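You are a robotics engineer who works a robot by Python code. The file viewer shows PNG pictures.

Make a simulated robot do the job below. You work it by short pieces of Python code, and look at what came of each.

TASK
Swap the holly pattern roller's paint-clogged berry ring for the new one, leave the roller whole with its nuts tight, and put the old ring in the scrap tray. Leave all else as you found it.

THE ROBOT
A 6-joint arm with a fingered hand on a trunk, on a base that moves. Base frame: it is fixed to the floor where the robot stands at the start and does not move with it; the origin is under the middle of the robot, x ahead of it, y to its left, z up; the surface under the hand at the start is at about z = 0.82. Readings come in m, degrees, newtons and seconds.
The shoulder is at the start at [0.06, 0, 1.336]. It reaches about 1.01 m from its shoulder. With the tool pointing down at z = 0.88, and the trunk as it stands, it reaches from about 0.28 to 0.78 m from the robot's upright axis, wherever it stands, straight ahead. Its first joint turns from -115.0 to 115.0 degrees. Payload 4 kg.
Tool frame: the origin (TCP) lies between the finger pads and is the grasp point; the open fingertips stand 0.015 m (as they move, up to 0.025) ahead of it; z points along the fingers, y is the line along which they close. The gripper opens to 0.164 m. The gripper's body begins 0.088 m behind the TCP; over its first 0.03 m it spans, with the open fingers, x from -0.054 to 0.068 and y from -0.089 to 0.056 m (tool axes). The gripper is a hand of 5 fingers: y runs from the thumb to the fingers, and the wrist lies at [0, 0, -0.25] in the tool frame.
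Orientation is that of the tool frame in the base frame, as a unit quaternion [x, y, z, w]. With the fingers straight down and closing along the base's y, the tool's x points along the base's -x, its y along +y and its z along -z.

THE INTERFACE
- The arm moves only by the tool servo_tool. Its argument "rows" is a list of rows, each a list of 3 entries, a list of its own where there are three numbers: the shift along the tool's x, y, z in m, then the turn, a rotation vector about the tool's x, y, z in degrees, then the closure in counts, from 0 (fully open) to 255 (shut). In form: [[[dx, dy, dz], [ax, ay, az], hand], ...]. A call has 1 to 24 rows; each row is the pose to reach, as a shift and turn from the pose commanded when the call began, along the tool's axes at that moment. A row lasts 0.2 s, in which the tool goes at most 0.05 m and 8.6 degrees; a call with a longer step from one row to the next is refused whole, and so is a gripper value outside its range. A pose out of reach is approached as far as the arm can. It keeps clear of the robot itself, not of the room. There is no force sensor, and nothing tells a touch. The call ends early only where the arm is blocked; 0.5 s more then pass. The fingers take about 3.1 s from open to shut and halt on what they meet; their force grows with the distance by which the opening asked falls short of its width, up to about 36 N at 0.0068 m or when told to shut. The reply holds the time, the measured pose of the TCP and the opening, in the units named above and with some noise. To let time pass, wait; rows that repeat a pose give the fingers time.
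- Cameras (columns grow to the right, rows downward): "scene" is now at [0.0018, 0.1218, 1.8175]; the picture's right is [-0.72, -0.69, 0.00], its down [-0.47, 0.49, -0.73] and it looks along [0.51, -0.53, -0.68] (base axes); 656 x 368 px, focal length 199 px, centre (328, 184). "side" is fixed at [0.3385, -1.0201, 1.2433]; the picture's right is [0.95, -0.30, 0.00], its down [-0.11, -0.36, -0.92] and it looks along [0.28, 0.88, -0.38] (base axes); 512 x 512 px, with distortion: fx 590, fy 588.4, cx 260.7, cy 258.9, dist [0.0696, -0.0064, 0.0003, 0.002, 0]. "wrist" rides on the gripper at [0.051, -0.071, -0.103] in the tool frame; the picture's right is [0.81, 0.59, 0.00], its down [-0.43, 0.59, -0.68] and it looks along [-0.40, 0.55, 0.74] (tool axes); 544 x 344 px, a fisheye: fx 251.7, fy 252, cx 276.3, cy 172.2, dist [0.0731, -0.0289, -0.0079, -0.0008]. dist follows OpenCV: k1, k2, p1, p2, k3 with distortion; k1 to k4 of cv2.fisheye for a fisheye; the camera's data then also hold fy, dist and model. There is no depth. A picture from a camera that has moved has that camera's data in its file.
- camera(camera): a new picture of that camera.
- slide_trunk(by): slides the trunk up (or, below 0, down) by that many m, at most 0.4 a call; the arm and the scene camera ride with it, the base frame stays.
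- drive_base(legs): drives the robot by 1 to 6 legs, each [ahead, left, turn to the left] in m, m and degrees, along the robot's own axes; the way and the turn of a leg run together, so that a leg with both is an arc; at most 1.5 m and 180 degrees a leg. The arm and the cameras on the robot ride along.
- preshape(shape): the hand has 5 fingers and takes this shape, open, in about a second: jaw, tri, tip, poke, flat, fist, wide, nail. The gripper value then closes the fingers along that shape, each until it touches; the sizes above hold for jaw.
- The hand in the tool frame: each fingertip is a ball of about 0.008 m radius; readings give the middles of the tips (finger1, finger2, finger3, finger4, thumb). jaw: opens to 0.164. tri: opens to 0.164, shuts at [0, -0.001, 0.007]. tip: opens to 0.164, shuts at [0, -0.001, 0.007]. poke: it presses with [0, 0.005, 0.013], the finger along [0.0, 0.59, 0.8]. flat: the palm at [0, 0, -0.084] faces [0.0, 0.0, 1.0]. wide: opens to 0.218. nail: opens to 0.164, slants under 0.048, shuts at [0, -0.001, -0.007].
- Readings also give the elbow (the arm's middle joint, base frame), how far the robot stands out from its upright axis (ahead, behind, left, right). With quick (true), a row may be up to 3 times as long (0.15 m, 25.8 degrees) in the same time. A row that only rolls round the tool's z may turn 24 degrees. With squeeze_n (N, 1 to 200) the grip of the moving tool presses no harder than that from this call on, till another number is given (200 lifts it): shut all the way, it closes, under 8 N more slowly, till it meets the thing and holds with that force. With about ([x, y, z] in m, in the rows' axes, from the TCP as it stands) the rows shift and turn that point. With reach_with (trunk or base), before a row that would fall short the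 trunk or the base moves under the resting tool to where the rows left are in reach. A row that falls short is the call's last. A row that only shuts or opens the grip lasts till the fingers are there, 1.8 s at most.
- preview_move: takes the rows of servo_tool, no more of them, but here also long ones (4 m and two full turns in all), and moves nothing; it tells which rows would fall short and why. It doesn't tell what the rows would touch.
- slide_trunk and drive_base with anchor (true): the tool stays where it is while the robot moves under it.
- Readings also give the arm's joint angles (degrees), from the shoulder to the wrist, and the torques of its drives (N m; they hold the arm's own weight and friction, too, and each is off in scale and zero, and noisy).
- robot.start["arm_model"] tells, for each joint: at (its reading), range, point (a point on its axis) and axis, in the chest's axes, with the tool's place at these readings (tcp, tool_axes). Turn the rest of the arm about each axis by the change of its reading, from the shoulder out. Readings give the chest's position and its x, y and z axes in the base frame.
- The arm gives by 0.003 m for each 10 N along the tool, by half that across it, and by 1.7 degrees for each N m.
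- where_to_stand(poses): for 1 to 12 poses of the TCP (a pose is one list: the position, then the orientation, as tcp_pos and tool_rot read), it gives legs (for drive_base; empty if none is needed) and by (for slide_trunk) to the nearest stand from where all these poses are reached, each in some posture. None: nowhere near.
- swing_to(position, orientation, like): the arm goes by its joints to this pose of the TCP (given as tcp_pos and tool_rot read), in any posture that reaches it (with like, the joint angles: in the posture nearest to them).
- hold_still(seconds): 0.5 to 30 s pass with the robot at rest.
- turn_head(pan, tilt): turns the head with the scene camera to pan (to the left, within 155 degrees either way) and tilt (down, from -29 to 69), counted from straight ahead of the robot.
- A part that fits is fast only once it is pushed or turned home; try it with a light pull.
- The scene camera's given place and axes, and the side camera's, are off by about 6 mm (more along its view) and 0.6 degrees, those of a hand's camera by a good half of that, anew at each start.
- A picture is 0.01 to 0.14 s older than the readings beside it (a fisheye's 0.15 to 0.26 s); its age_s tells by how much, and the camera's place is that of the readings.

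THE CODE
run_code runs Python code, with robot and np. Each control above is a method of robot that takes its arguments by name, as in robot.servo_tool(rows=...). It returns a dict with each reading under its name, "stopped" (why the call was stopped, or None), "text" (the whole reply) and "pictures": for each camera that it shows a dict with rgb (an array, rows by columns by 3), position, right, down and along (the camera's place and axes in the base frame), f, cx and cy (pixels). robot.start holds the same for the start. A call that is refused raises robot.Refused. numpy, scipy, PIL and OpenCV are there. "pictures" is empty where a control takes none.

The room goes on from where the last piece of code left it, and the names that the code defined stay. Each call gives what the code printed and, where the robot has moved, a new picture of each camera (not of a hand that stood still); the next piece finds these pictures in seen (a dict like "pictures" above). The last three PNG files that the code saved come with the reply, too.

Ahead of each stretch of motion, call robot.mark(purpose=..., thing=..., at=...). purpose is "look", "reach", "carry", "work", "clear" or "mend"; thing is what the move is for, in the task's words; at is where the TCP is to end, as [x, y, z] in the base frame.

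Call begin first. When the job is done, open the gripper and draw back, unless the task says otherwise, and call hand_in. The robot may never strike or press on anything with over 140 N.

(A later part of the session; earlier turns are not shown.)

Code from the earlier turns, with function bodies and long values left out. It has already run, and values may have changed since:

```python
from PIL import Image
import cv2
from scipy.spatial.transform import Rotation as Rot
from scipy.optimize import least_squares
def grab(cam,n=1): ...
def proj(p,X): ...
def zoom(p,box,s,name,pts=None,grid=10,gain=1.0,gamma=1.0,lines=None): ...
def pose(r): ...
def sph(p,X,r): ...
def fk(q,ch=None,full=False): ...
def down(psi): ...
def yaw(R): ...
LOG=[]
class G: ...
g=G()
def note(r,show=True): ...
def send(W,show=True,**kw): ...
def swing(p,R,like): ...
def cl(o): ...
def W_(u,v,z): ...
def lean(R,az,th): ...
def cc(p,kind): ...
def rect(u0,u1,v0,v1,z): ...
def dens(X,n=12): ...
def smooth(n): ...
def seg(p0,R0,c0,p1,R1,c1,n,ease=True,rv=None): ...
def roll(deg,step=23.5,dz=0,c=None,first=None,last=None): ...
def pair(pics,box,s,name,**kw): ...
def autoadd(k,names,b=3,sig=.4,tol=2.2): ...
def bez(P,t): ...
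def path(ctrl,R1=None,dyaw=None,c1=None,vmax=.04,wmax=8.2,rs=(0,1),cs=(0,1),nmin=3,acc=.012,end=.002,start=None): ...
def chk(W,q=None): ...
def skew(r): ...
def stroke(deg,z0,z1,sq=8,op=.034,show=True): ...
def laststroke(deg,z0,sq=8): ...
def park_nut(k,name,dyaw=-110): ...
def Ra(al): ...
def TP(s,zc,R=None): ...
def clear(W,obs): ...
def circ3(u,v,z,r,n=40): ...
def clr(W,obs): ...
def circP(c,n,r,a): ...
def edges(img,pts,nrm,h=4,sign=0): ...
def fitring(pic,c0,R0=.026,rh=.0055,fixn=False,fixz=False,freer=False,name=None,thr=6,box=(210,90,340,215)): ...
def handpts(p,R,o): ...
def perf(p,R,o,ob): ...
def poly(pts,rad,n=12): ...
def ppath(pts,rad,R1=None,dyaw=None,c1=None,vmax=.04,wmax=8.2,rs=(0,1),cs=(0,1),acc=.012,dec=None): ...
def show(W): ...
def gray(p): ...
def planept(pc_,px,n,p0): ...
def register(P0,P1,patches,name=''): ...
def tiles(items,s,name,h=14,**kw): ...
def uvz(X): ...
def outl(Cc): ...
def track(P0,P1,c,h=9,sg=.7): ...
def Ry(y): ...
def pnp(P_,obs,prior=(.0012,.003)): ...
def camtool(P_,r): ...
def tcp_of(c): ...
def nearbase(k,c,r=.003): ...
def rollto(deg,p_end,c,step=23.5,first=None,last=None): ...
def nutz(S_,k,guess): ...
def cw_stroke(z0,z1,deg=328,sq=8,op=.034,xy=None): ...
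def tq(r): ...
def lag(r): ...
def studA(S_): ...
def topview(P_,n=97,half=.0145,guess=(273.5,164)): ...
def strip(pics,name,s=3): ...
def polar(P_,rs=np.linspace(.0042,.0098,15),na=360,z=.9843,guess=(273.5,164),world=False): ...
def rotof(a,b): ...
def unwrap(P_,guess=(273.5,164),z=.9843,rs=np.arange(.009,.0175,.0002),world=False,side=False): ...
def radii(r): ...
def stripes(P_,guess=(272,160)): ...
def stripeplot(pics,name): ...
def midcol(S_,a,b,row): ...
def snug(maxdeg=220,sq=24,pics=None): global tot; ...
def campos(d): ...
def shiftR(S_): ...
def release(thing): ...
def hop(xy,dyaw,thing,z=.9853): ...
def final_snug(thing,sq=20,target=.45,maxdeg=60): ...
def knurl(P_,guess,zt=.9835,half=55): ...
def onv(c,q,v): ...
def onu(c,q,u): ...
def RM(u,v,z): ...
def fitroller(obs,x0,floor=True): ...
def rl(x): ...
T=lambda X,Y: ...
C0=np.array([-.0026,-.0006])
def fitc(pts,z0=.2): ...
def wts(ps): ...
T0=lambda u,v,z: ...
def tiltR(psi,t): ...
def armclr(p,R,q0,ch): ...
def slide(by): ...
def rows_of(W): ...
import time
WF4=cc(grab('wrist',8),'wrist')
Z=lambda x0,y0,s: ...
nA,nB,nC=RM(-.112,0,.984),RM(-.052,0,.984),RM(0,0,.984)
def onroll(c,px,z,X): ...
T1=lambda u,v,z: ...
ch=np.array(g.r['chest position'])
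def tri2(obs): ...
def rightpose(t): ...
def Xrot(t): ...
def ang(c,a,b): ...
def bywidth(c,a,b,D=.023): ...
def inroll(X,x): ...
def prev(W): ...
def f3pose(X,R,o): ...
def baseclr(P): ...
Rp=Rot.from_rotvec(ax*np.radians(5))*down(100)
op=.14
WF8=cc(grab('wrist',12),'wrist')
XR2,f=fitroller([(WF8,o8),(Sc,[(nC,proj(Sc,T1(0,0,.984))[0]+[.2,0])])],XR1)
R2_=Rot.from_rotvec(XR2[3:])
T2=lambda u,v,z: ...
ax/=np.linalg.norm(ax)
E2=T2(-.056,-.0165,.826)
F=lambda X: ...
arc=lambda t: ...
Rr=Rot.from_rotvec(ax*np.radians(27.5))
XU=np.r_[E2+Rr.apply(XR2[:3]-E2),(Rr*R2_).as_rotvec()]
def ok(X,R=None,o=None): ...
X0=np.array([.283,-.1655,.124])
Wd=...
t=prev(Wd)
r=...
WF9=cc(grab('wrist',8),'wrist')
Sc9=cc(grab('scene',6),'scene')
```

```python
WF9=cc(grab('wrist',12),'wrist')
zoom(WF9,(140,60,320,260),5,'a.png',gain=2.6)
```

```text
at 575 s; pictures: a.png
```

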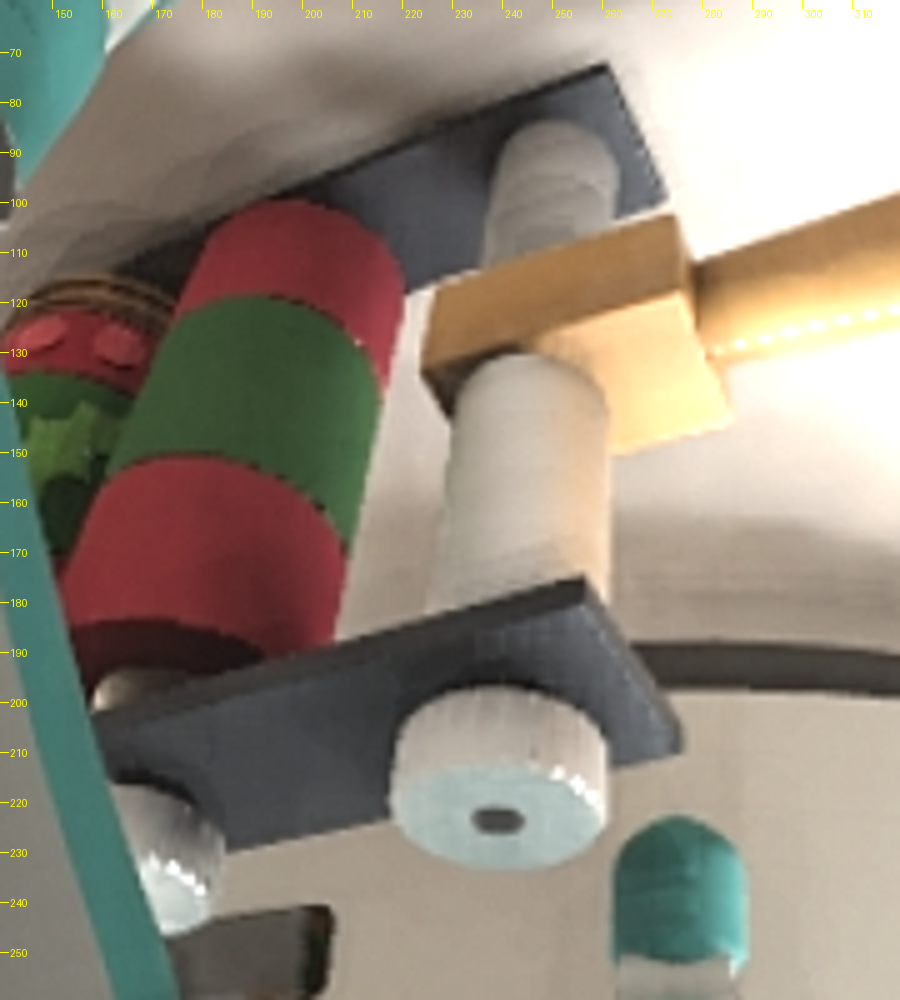

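```python
z9=Z(140,60,5)
o9=[(nA,z9(498,820)),(RM(-.131,.0165,.968),z9(586,600)),(RM(-.131,-.0165,.968),z9(684,753)),(RM(-.131,.0165,.830),z9(610,76)),(RM(-.131,-.0165,.830),z9(669,198)),(RM(-.131,.0165,.964),z9(584,575))]
def fitup(obs,x0):
    X=lambda y:np.r_[y[0],y[1],y[3],0,0,y[2]]
    def res(y):
        x=X(y);R=Rot.from_rotvec(x[3:]);return np.r_[np.concatenate([proj(c,R.apply(m)+x[:3])[0]-q for c,P_ in obs for m,q in P_]),y[3]/.002]
    r=least_squares(res,[x0[0],x0[1],x0[5],0],x_scale=[.01,.01,.1,.01]);return X(r.x),np.round(r.fun,1)
zs=Z(270,215,14)
XR3,f=fitup([(WF9,o9),(Sc9,[(nC,zs(322,645)-[.6,0]),(nB,zs(462,540)-[.6,0])])],XU);print(XR3,np.degrees(XR3[5]),f)
R3_=Rot.from_rotvec(XR3[3:]);T3=lambda u,v,z:R3_.apply(RM(u,v,z))+XR3[:3]
Gc=T3(-.0286,0,.942);print(Gc)
yT=np.degrees(XR3[5])-180+360
Pabove=np.array([Gc[0]+.06,Gc[1],.205])
W1=ppath([g.p+[.002,0,.05],np.array([.44,-.17,.205]),Pabove],.03,c1=cl(.11),vmax=.03)
# turn: take the tilt out and yaw on the way, once the fingers are over the nuts
n=21;W1=[];P_=poly([g.p,g.p+[.002,0,.055],np.array([.44,-.17,.205]),Pabove],.03);s=np.r_[0,np.cumsum(np.linalg.norm(np.diff(P_,axis=0),axis=1))]
ss=np.r_[.008,.024,.042,np.linspace(.056,s[-1],n)]
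for k,sv in enumerate(ss):
    a=np.clip((k-2)/n,0,1);tl=5*(1-np.clip((k-1)/6,0,1))
    W1.append((np.array([np.interp(sv,s,P_[:,j]) for j in range(3)]),Rot.from_rotvec(ax*np.radians(tl))*down(100+(yT-100)*a),cl(.14-.035*a)))
Q=chk(W1);print(prev(W1));print([round(armclr(w[0],w[1],q,ch)[3],3) for w,q in zip(W1,Q)][::4])
```

```text
[ 0.3897 -0.0579 -0.0007  0.      0.      1.4767] 84.60806435391355 [-0.2  0.2 -0.   0.5  0.4 -0.8 -0.7 -1.  -0.5  0.7  0.6  0.3 -0.1  0.1  0.   0.  -0.4]
[ 0.387  -0.0864  0.1153]
rows 24 q min [ 13.  22.   0. 123.  -4.  28.  -7.] max [ 30.  33.   0. 129.   0.  32. 144.] end [ 13.  22.   0. 129.   0.  28.  -7.]
every row is in reach
fingertips at the last pose, as now bent (base frame): [[0.419, 0.03, 0.215], [0.513, -0.046, 0.198], [0.504, -0.138, 0.198], [0.398, -0.195, 0.215], [0.367, -0.079, 0.197]]
[np.float64(0.122), np.float64(0.124), np.float64(0.128), np.float64(0.13), np.float64(0.136), np.float64(0.142)]
at 575 s; pictures: scene, wrist, side
```

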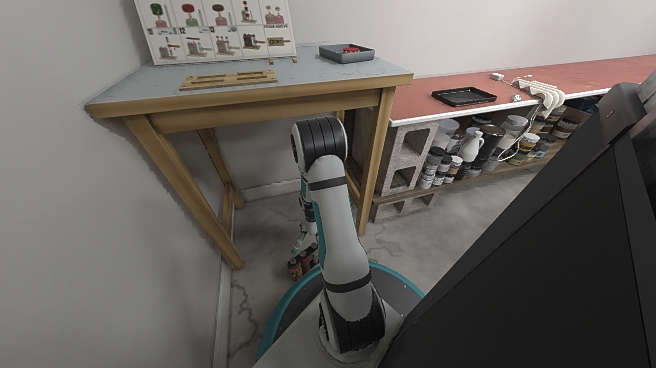

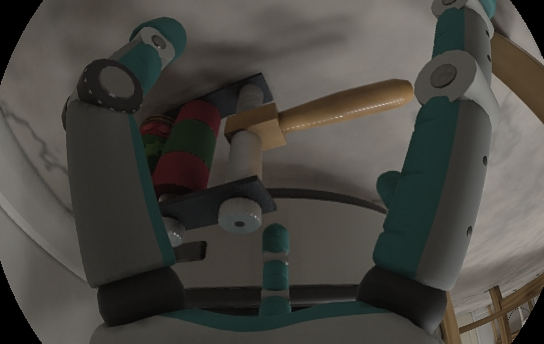

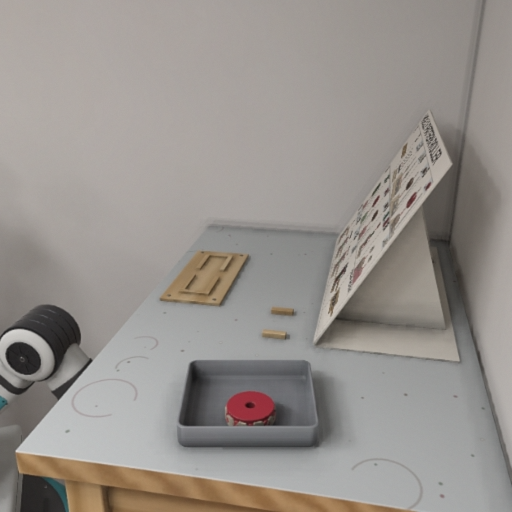

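```python
robot.mark(purpose="mend",thing="holly pattern roller, grip from above",at=[float(v) for v in Gc])
r=send(W1)
if np.linalg.norm(pose(r)[0]-g.p)<.005:
    r=robot.drive_base(legs=[[-.06,0,0]]);g.p,g.R=pose(r);note(r);print(r['text'])
time.sleep(.4)
WF10=cc(grab('wrist',10),'wrist')
zoom(WF10,(0,0,544,344),2.4,'b.png',gain=2,grid=50,lines=[proj(WF10,l) for l in rl(XR3)])
```

```text
t 580.1 stop None tcp [ 0.4448 -0.0867  0.2028] err mm [-2.2 -0.3 -2.2] rot err [0.  0.2 0. ] yaw -95.4 open 0.1024
  q [12.5, 22.4, 0.0, 129.4, -0.2, 28.3, -7.1] tq [0.98, -14.59, 1.83, -8.08, 0.37, 0.19, -0.41] chest z 0.4806
  tips [[112.2, -36.4, -11.7], [35.3, 47.9, 7.1], [-35.0, 47.5, 7.2], [-109.6, -36.4, -7.8], [0.6, -59.4, 6.5]]
t 581.1 stop None tcp [ 0.3867 -0.0858  0.2037] err mm [0. 0. 0.] rot err [0. 0. 0.] yaw -95.4 open 0.105
  q [12.6, 22.4, 0.0, 129.4, -0.1, 28.3, -7.0] tq [0.57, -14.37, 1.86, -7.98, 0.2, 0.18, -0.35] chest z 0.4802
  tips [[113.5, -36.1, -11.2], [34.4, 48.9, 5.2], [-35.3, 50.0, 6.9], [-111.2, -35.4, -8.7], [-0.4, -59.7, 6.4]]
time_s: 581.1
tcp_pos: [0.3867, -0.0858, 0.2037]
tool_rot: [0.74, 0.673, -0.001, -0.001]
opening: 0.105
shape: tri
fingertips: [[0.1135, -0.0361, -0.0112], [0.0344, 0.0489, 0.0052], [-0.0353, 0.05, 0.0069], [-0.1112, -0.0354, -0.0087], [-0.0004, -0.0597, 0.0064]]
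joint angles: [12.6, 22.4, 0.0, 129.4, -0.1, 28.3, -7.0]
joint torques: [0.57, -14.37, 1.86, -7.98, 0.2, 0.18, -0.35]
elbow: [0.1646, -0.0362, 0.7911]
trunk travel left (down, up): [-0.009, 0.981]
robot x, y, heading: [-0.0571, 0.0016, -0.0]
stands out: [0.526, 0.327, 0.308, 0.31]
chest position: [-0.0601, 0.0005, 0.4802]
chest axes: [[1.0, 0.0, -0.0015], [0.0, 1.0, -0.0005], [0.0015, 0.0005, 1.0]]
head pan, tilt: [-46.1, 42.9]
at 581 s; pictures: scene, wrist, side, b.png
```

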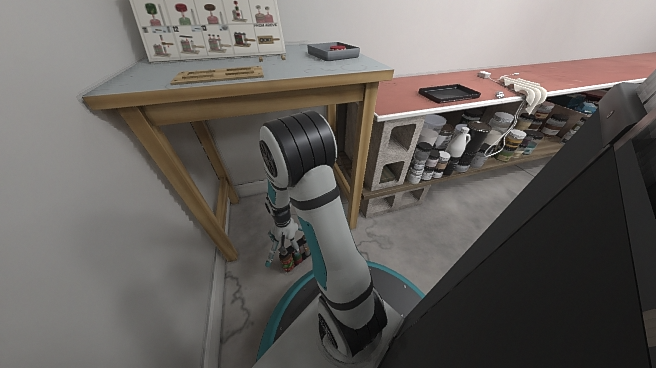

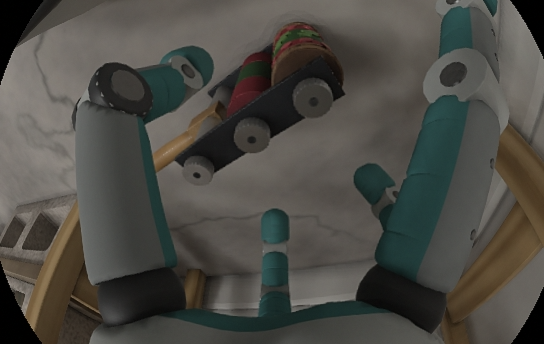

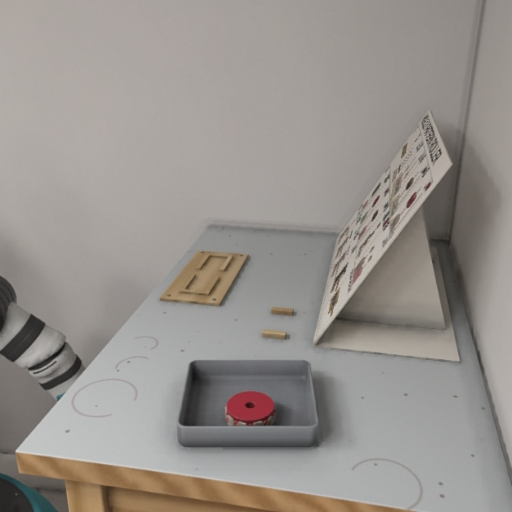

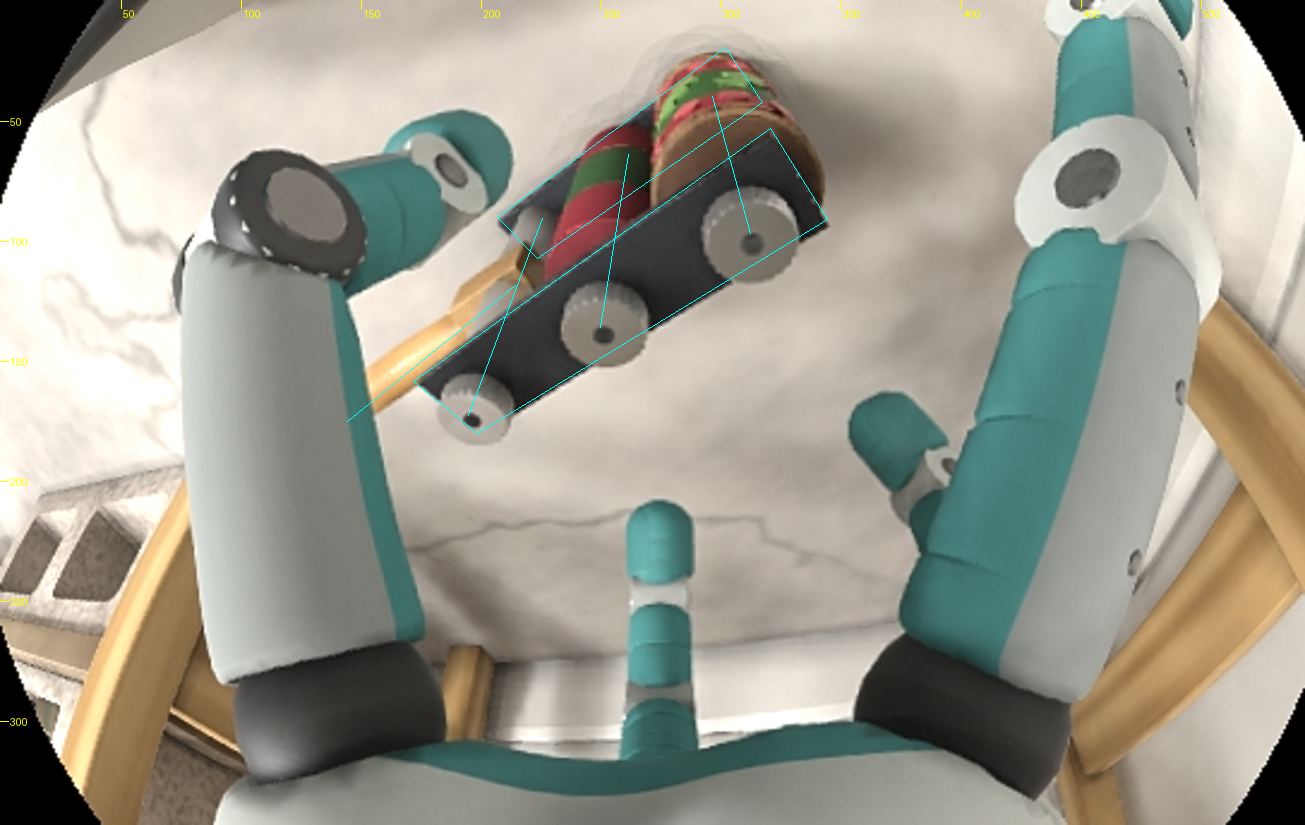

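```python
WF10=cc(grab('wrist',12),'wrist')
zoom(WF10,(160,10,360,195),5.5,'a.png',gain=2.2)
```

```text
at 581 s; pictures: a.png
```

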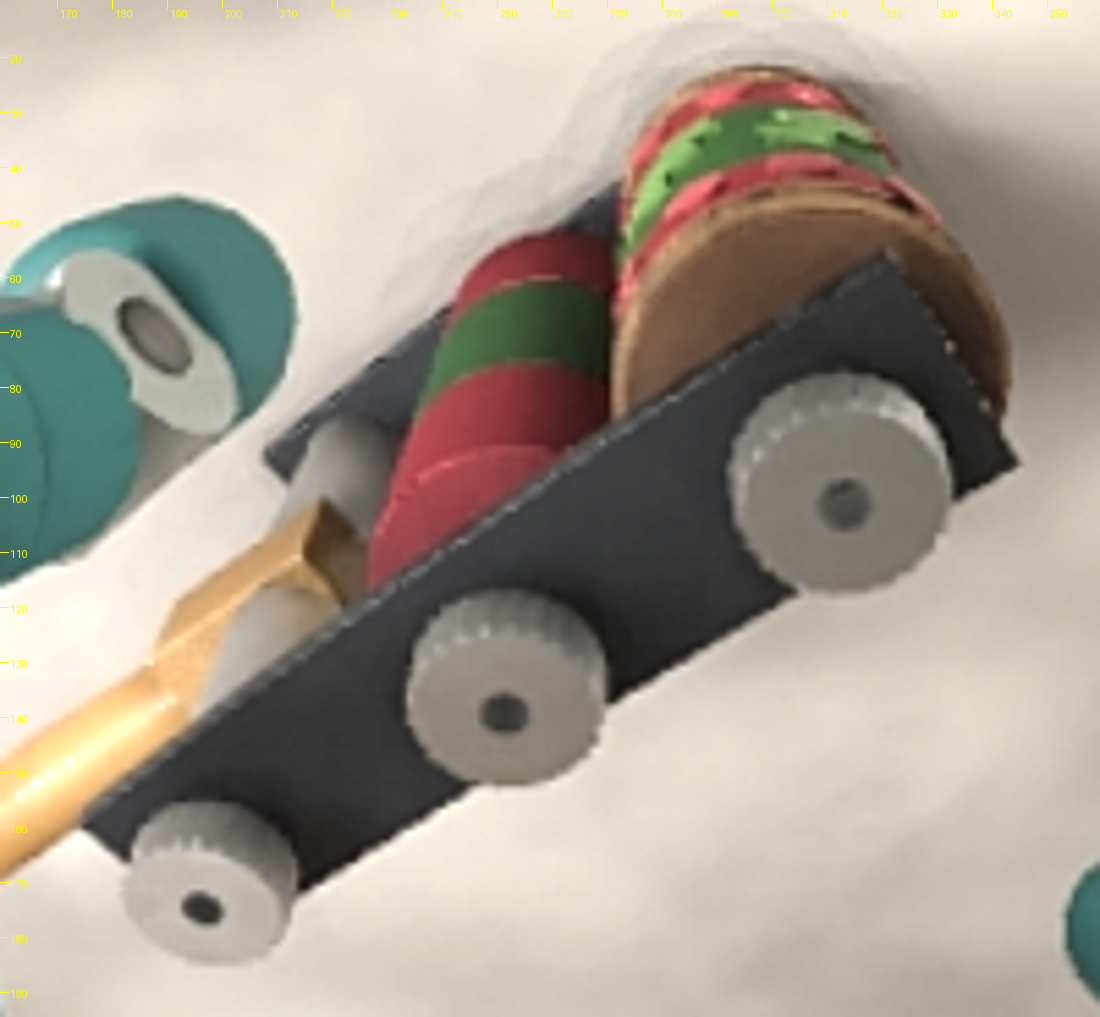

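```python
z10=Z(160,10,5.5)
o10=[(nA,z10(202,908)),(nB,z10(505,713)),(nC,z10(845,503)),(RM(.019,-.0165,.968),z10(888,256)),(RM(.019,.0165,.968),z10(1019,465)),(RM(-.131,-.0165,.968),z10(81,826)),(RM(-.131,-.0165,.830),z10(263,458))]
XR4,f=fitup([(WF10,o10)],XR3);print(XR4,np.degrees(XR4[5]),f)
Xf,f=fitroller([(WF10,o10)],XR4,floor=False);print(Xf,np.round(f,1),Rot.from_rotvec(Xf[3:]).as_matrix().T.round(3))
XR5,f=fitup([(WF10,o10),(WF9,o9)],XR3);print(XR5,np.degrees(XR5[5]),f)
print(tri2([(WF10,z10(202,908)),(WF9,z9(498,820))]))
p,R=pose(g.r);print(R.inv().apply(WF10['position']-p), WF10['position'])
for c in(WF9,WF8,WF4): print(c['position'])
R4_=Rot.from_rotvec(XR4[3:]);T4=lambda u,v,z:R4_.apply(RM(u,v,z))+XR4[:3]
print(T4(-.052,.0023,.9678),Rot.from_rotvec(Xf[3:]).apply(RM(-.052,.0023,.9678))+Xf[:3])
for l in LOG[-3:]: print(l['tcp_pos'],l['joint angles'],fk(np.array(l['joint angles']),np.array(l['chest position']))[0])
```

```text
[ 0.3922 -0.0591 -0.0012  0.      0.      1.4782] 84.69259275336643 [ 0.2 -0.  -0.1 -0.4 -0.  -0.7  0.4  0.6  0.  -0.  -0.6  0.8 -0.3  0.3 -0.6]
[ 0.3919 -0.0582 -0.0008  0.006  -0.0037  1.4809] [ 0.3 -0.1 -0.3 -0.3 -0.2 -0.5  0.3  0.6  0.1 -0.  -0.3  0.7  0.2 -0.2] [[ 0.09   0.996  0.006]
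 [-0.996  0.09   0.002]
 [ 0.001 -0.006  1.   ]]
[ 0.3916 -0.0586  0.0003  0.      0.      1.473 ] 84.39475437089366 [-1.   0.1 -0.7 -0.4  0.3 -0.8  1.   0.2  0.5  0.  -1.9  0.7 -1.  -0.2 -0.7  0.3 -0.2  0.1  0.3 -0.8 -0.8 -2.  -0.6 -0.   0.4 -0.1  0.2]
(array([ 0.3809, -0.1703,  0.1581]), array([-0.9,  0.1, -0.6, -0.3]))
[ 0.0514 -0.0704 -0.1013] [ 0.3218 -0.028   0.3052]
[ 0.4898 -0.2465  0.2366]
[ 0.4382 -0.241   0.2599]
[ 0.4186 -0.3079  0.2725]
[ 0.3897 -0.1111  0.1406] [ 0.3897 -0.1111  0.1407]
[0.4025, -0.2052, 0.1426] [29.6, 34.2, 0.0, 123.4, -4.4, 27.3, 144.4] [ 0.4031 -0.204   0.1433]
[0.4448, -0.0867, 0.2028] [12.5, 22.4, 0.0, 129.4, -0.2, 28.3, -7.1] [ 0.4457 -0.0847  0.2047]
[0.3867, -0.0858, 0.2037] [12.6, 22.4, 0.0, 129.4, -0.1, 28.3, -7.0] [ 0.3849 -0.0854  0.2043]
at 581 s; pictures: none, as the robot has not moved
```

```python
Gt=np.array([.3897,-.1111,.1406]);Rt=down(-95.3)
robot.mark(purpose="mend",thing="holly pattern roller, grip at its top plate",at=[float(v) for v in Gt])
Wp=ppath([Gt+[0,.002,.04],Gt],.02,R1=Rt,c1=cl(.056),vmax=.02,rs=(0,.5),cs=(0,.9))
t=prev(Wp);print(t)
if t.startswith('every'): send(Wp)
time.sleep(.5)
WF11=cc(grab('wrist',10),'wrist')
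zoom(WF11,(120,30,460,300),3.6,'a.png',gain=2.2,lines=[proj(WF11,l) for l in rl(XR4)])
```

```text
every row is in reach
fingertips at the last pose, as now bent (base frame): [[0.364, 0.004, 0.151], [0.441, -0.081, 0.134], [0.435, -0.151, 0.133], [0.343, -0.219, 0.149], [0.329, -0.106, 0.133]]
t 583.0 stop None tcp [ 0.3894 -0.1105  0.1411] err mm [-0.3  0.6  0.5] rot err [ 0.   0.2 -0.1] yaw -95.4 open 0.0584
  q [16.0, 33.0, 0.0, 126.1, -0.1, 21.0, -10.4] tq [0.21, -16.39, 1.57, -6.36, 0.24, 0.1, -0.35] chest z 0.4802
  tips [[109.2, -35.3, -8.5], [21.1, 28.7, 6.4], [-21.2, 29.3, 6.1], [-109.6, -36.0, -7.7], [0.1, -34.0, 4.6]]
at 583 s; pictures: scene, wrist, side, a.png
```

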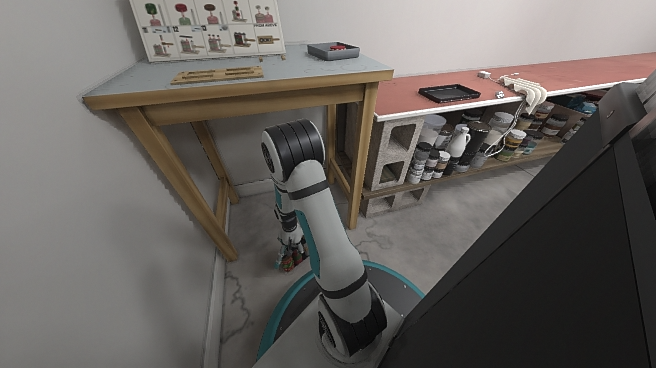

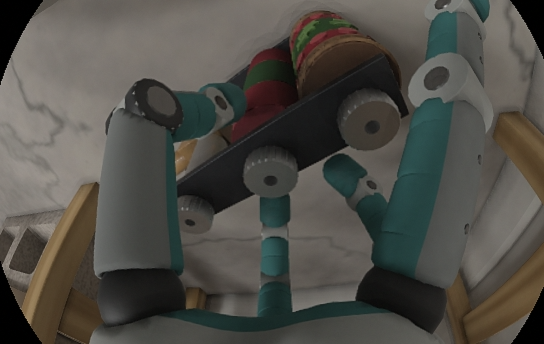

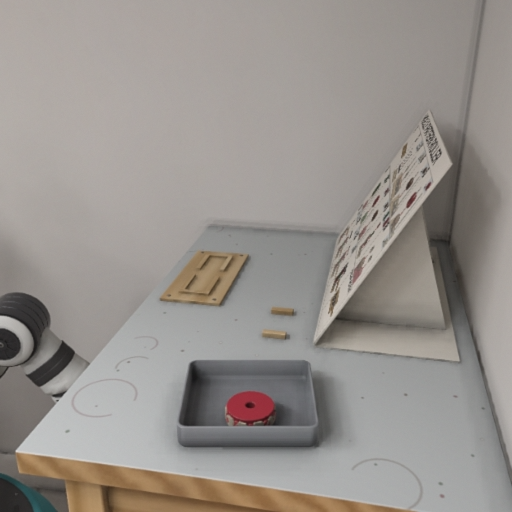

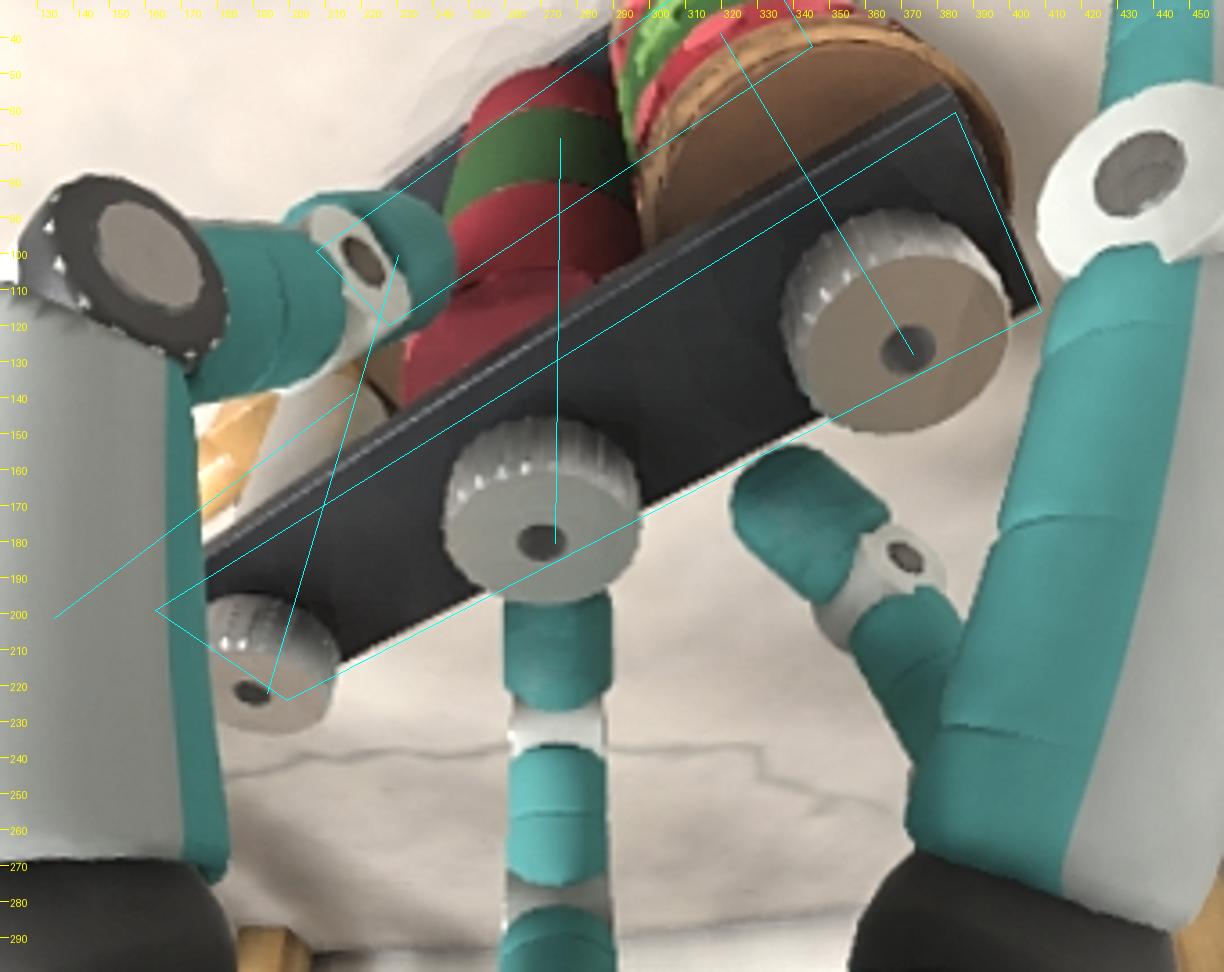

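```python
z11=Z(120,30,3.6)
o11=[(nA,z11(252,692)),(nB,z11(542,542)),(nC,z11(908,349)),(RM(.019,-.0165,.968),z11(952,98)),(RM(.019,.0165,.968),z11(1040,308))]
X6,f=fitup([(WF11,o11)],XR4);print(X6,np.degrees(X6[5]),f)
p,R=pose(g.r)
print('cam in tool',R.inv().apply(WF11['position']-p))
print('TCP in roller',inroll(p,X6),[inroll(p+R.apply(t),X6) for t in np.array(g.r['fingertips'])[[1,2,4]]])
for px in((600,288),(300,490),(952,98),(700,478),(420,622),(1040,308)): print(px,onroll(WF11,z11(*px),.968,X6))
print(tri2([(WF10,z10(505,713)),(WF11,z11(542,542))]),tri2([(WF10,z10(845,503)),(WF11,z11(908,349))]),tri2([(WF10,z10(202,908)),(WF11,z11(252,692))]))
print([proj(WF11,p+R.apply(t))[0] for t in np.array(g.r['fingertips'])[[1,4]]],z11(780,500),z11(400,245))
```

```text
[ 0.3897 -0.059   0.0005  0.      0.      1.4738] 84.44428689044344 [-0.1  0.3 -0.  -0.2  0.1 -0.2  0.1  0.7 -0.1 -0.6  0.2]
cam in tool [ 0.0507 -0.0704 -0.1023]
TCP in roller [-51.2   4.7 966.6] [array([-30.1,  33.3, 960.1]), array([-72.4,  34. , 960.4]), array([-51.2, -29.3, 962.1])]
(600, 288) [-29.3 -18.7]
(300, 490) [-84.9 -17.8]
(952, 98) [ 19.1 -16.8]
(700, 478) [-35.   15.6]
(420, 622) [-90.4  15.6]
(1040, 308) [18.9 16.8]
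(array([ 0.3901, -0.1153,  0.1511]), array([-1.2,  0.6,  0.8, -0.4])) (array([ 0.3941, -0.0597,  0.1531]), array([ 0.3, -0.7, -0.2,  0.5])) (array([ 0.3807, -0.1723,  0.1565]), array([-2. , -0.2,  1.4,  0.1]))
[array([334.6674, 168.4933]), array([235.7436, 111.8974])] [336.1667 168.3889] [230.6111  97.5556]
at 583 s; pictures: none, as the robot has not moved
```

```python
G2=Gt+Rt.apply([0,-.0034,-.0003])
send([(Gt+(G2-Gt)*.6,Rt,cl(.053)),(G2,Rt,cl(.049)),(G2,Rt,cl(.045))],show=False,squeeze_n=18)
send([(G2,Rt,255)],squeeze_n=18);time.sleep(.5)
WF12=cc(grab('wrist',10),'wrist')
zoom(WF12,(120,30,460,300),3.6,'a.png',gain=2.2,lines=[proj(WF12,l) for l in rl(X6)])
```

```text
t 585.5 stop None tcp [ 0.385  -0.1122  0.1402] err mm [-1.3 -1.4 -0.7] rot err [-0.1  0.2 -0.1] yaw -95.4 open 0.0289
  q [16.1, 32.7, 0.0, 126.7, -0.2, 20.7, -10.3] tq [0.96, -16.45, 1.43, -7.12, 0.06, -0.18, -0.33] chest z 0.4802
  tips [[109.8, -35.5, -8.1], [16.5, 23.5, 7.2], [-16.6, 23.6, 7.8], [-110.8, -35.8, -8.4], [-0.2, -19.3, 8.3]]
at 586 s; pictures: scene, wrist, side, a.png
```

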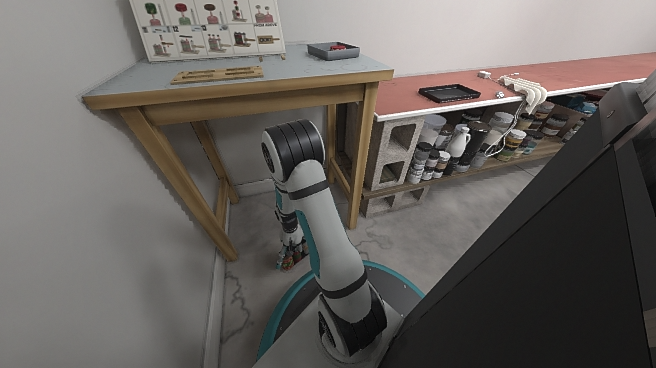

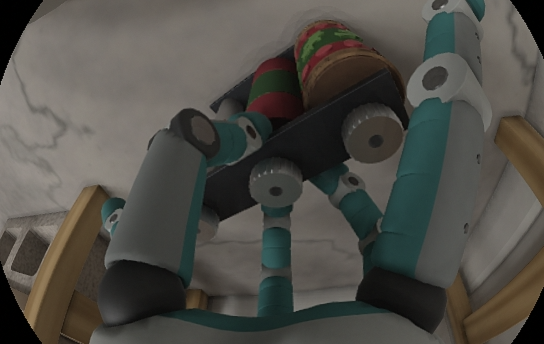

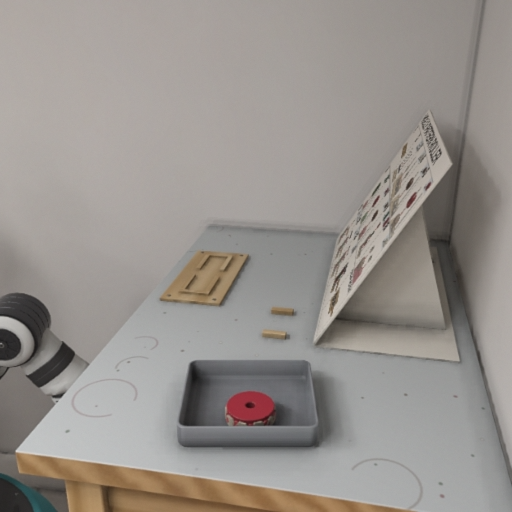

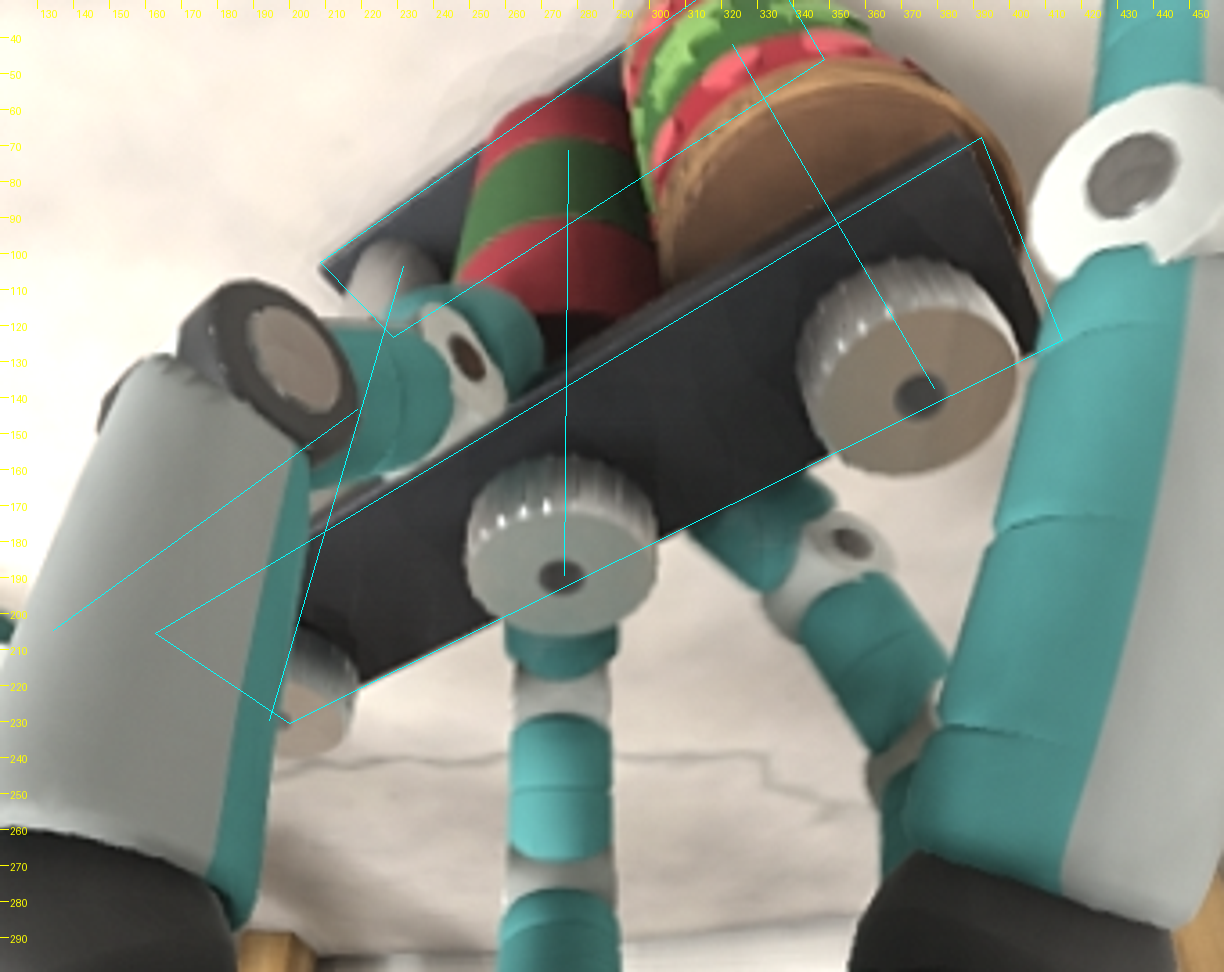

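```python
robot.mark(purpose="mend",thing="holly pattern roller, lift off the floor",at=[float(v) for v in G2+[0,0,.03]])
send([(G2+[0,0,z],Rt,255) for z in(.002,.006,.012,.019,.025,.029,.03)],squeeze_n=18);time.sleep(.4)
WF13=cc(grab('wrist',10),'wrist');time.sleep(1.5);WF13b=cc(grab('wrist',10),'wrist')
def side2(a,b,box,s,name,gain=2.2):
    A=zoom(a,box,s,'t1.png',gain=gain);B=zoom(b,box,s,'t2.png',gain=gain);im=Image.new('RGB',(A.width*2,A.height));im.paste(A,(0,0));im.paste(B,(A.width,0));im.save(name)
side2(WF12,WF13b,(180,10,420,250),3.2,'a.png')
def shift(a,b,c,w=10):
    x,y=int(c[0]),int(c[1]);A=a['avg'].mean(2).astype(np.float32);B=b['avg'].mean(2).astype(np.float32)
    t=A[y-w:y+w+1,x-w:x+w+1];S_=B[max(y-w-12,0):y+w+13,x-w-12:x+w+13];m=cv2.matchTemplate(S_,t,cv2.TM_CCOEFF_NORMED);j,i=np.unravel_index(m.argmax(),m.shape)
    f=lambda a,b,c:.5*(a-c)/(a-2*b+c)
    try: return round(i+f(*m[j,i-1:i+2])-12,2),round(j+f(*m[j-1:j+2,i])+max(y-w-12,0)-(y-w),2),round(float(m.max()),2)
    except Exception: return None
for c in((276,190),(375,140),(209,103),(320,32),(272,72)): print(c,shift(WF12,WF13,c),shift(WF13,WF13b,c))
```

```text
t 588.1 stop None tcp [ 0.385  -0.1107  0.1677] err mm [-1.3  0.1 -3.2] rot err [-0.   0.9 -0.2] yaw -95.5 open 0.0277
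  q [15.8, 28.6, 0.0, 127.3, -0.6, 24.9, -9.8] tq [0.67, -19.06, 1.94, -10.04, 0.27, -0.21, -0.35] chest z 0.4801
  tips [[95.4, -31.0, 3.3], [19.4, 17.6, 4.3], [-6.8, 15.9, 2.8], [-93.2, -31.4, 2.9], [-0.4, -9.4, 3.6]]
(276, 190) None None
(375, 140) (np.float64(-1.19), np.float64(2.75), 0.34) None
(209, 103) None (np.float64(0.09), np.float64(0.25), 0.85)
(320, 32) None (np.float64(0.55), np.float64(0.39), 0.99)
(272, 72) (np.float64(0.29), np.float64(8.89), 0.89) (np.float64(0.02), np.float64(0.13), 0.97)
at 590 s; pictures: scene, wrist, side, t1.png, t2.png, a.png
```

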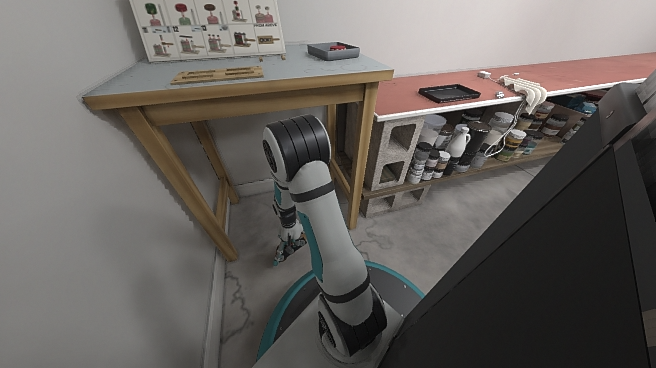

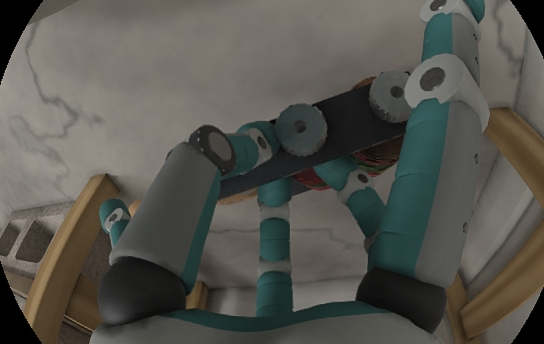

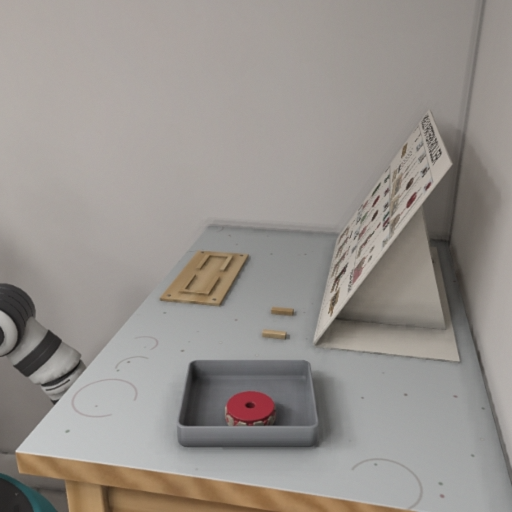

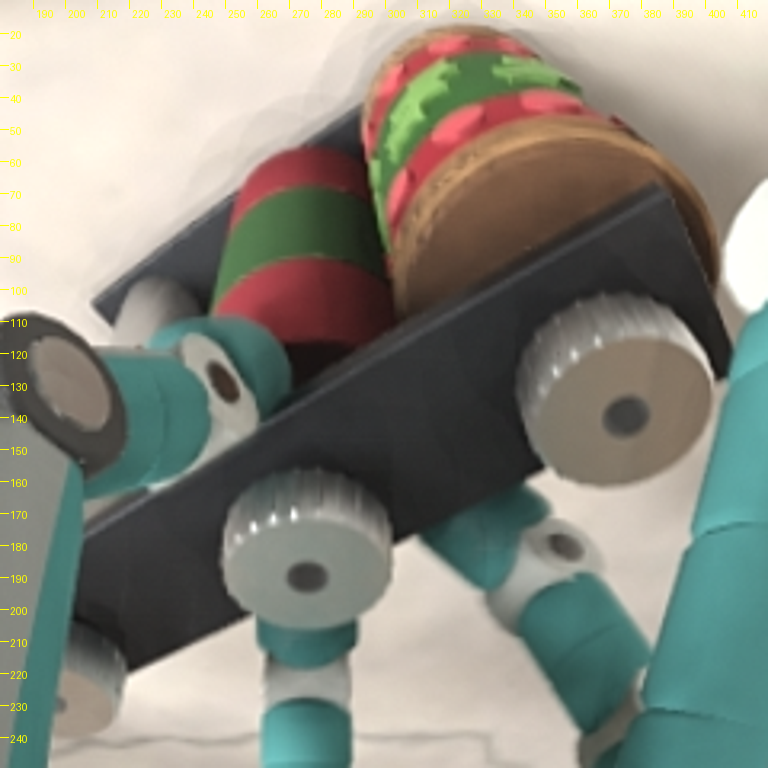

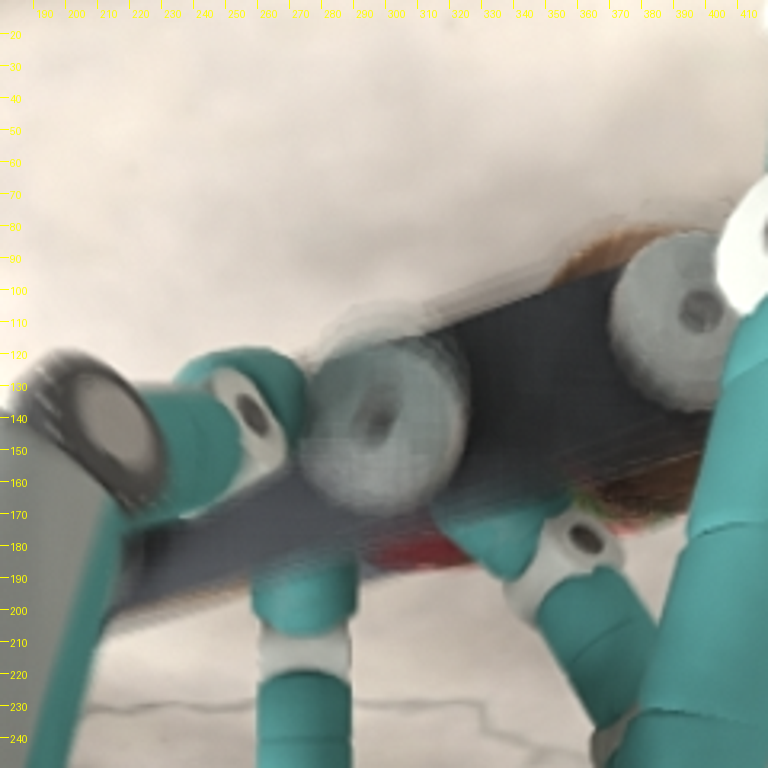

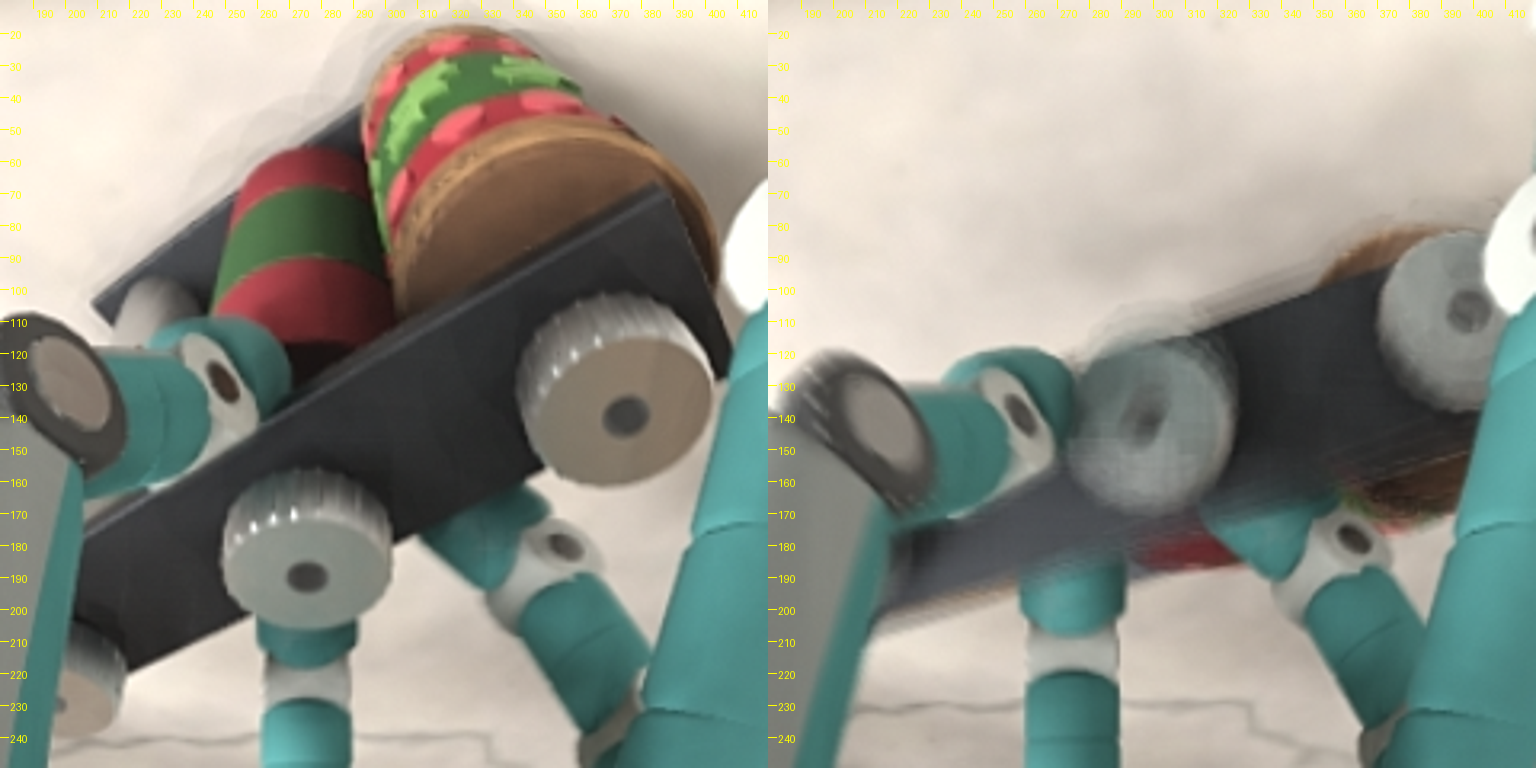

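```python
Wa=cc(grab('wrist',1),'wrist');Sa=cc(grab('scene',1),'scene');Wb=cc(grab('wrist',1),'wrist')
zoom(Wb,(150,40,450,260),4,'a.png',gain=2.2)
zoom(Sa,(255,215,335,295),12,'b.png',gain=1.6)
print(np.abs(Wa['avg']-seen['wrist']['rgb']).mean(),np.abs(Wa['avg']-Wb['avg']).mean())
```

```text
17.618479 1.1201782
at 591 s; pictures: a.png, b.png
```

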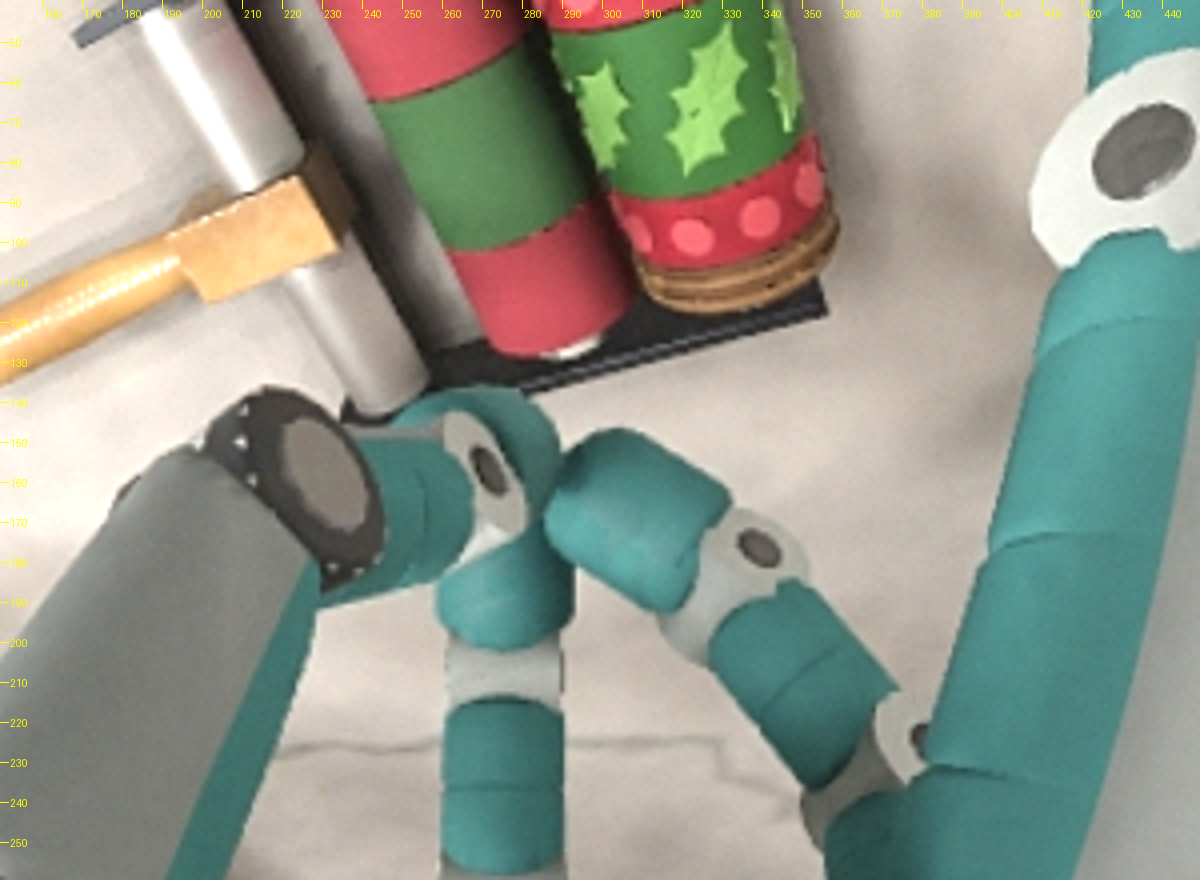

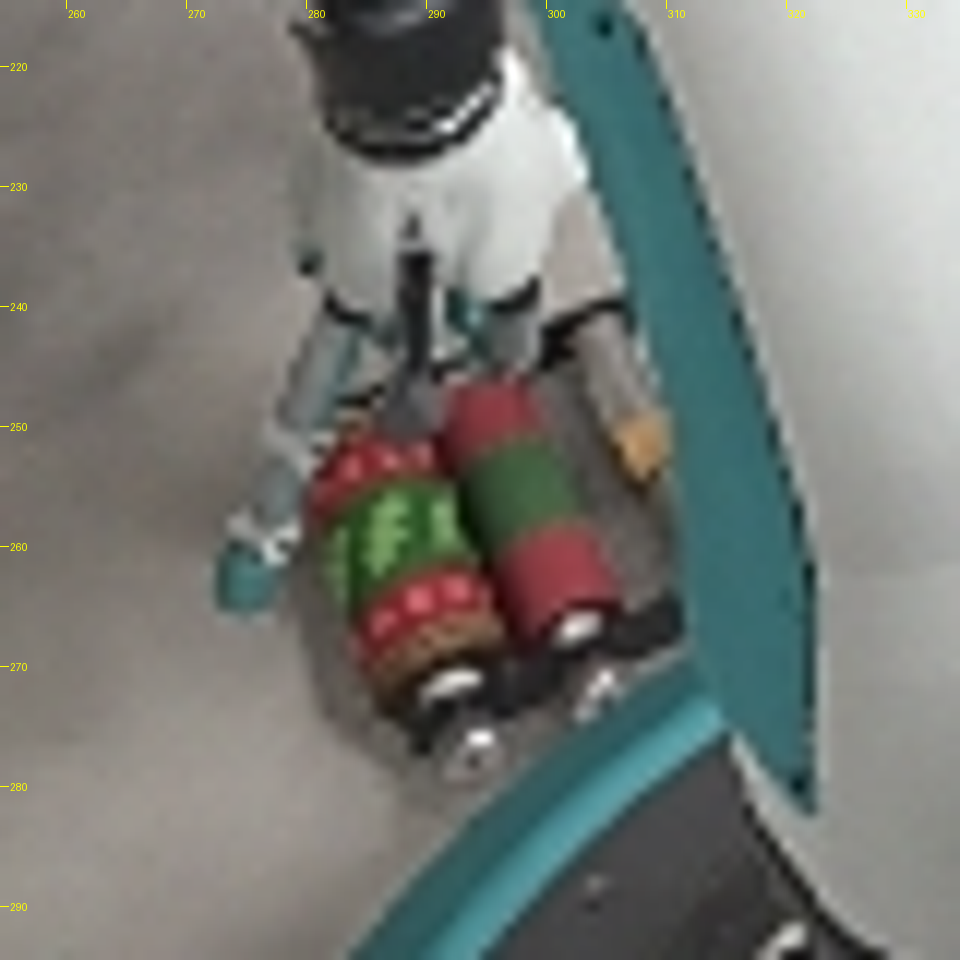

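```python
WG0=cc(grab('wrist',12),'wrist');SG0=cc(grab('scene',12),'scene')
zoom(WG0,(90,0,390,170),4.2,'a.png',gain=1.8)
zoom(SG0,(265,225,345,295),14,'b.png',gain=1.6)
print(set(l.get('shape') for l in LOG))
```

```text
{'tri', 'jaw'}
at 591 s; pictures: a.png, b.png
```

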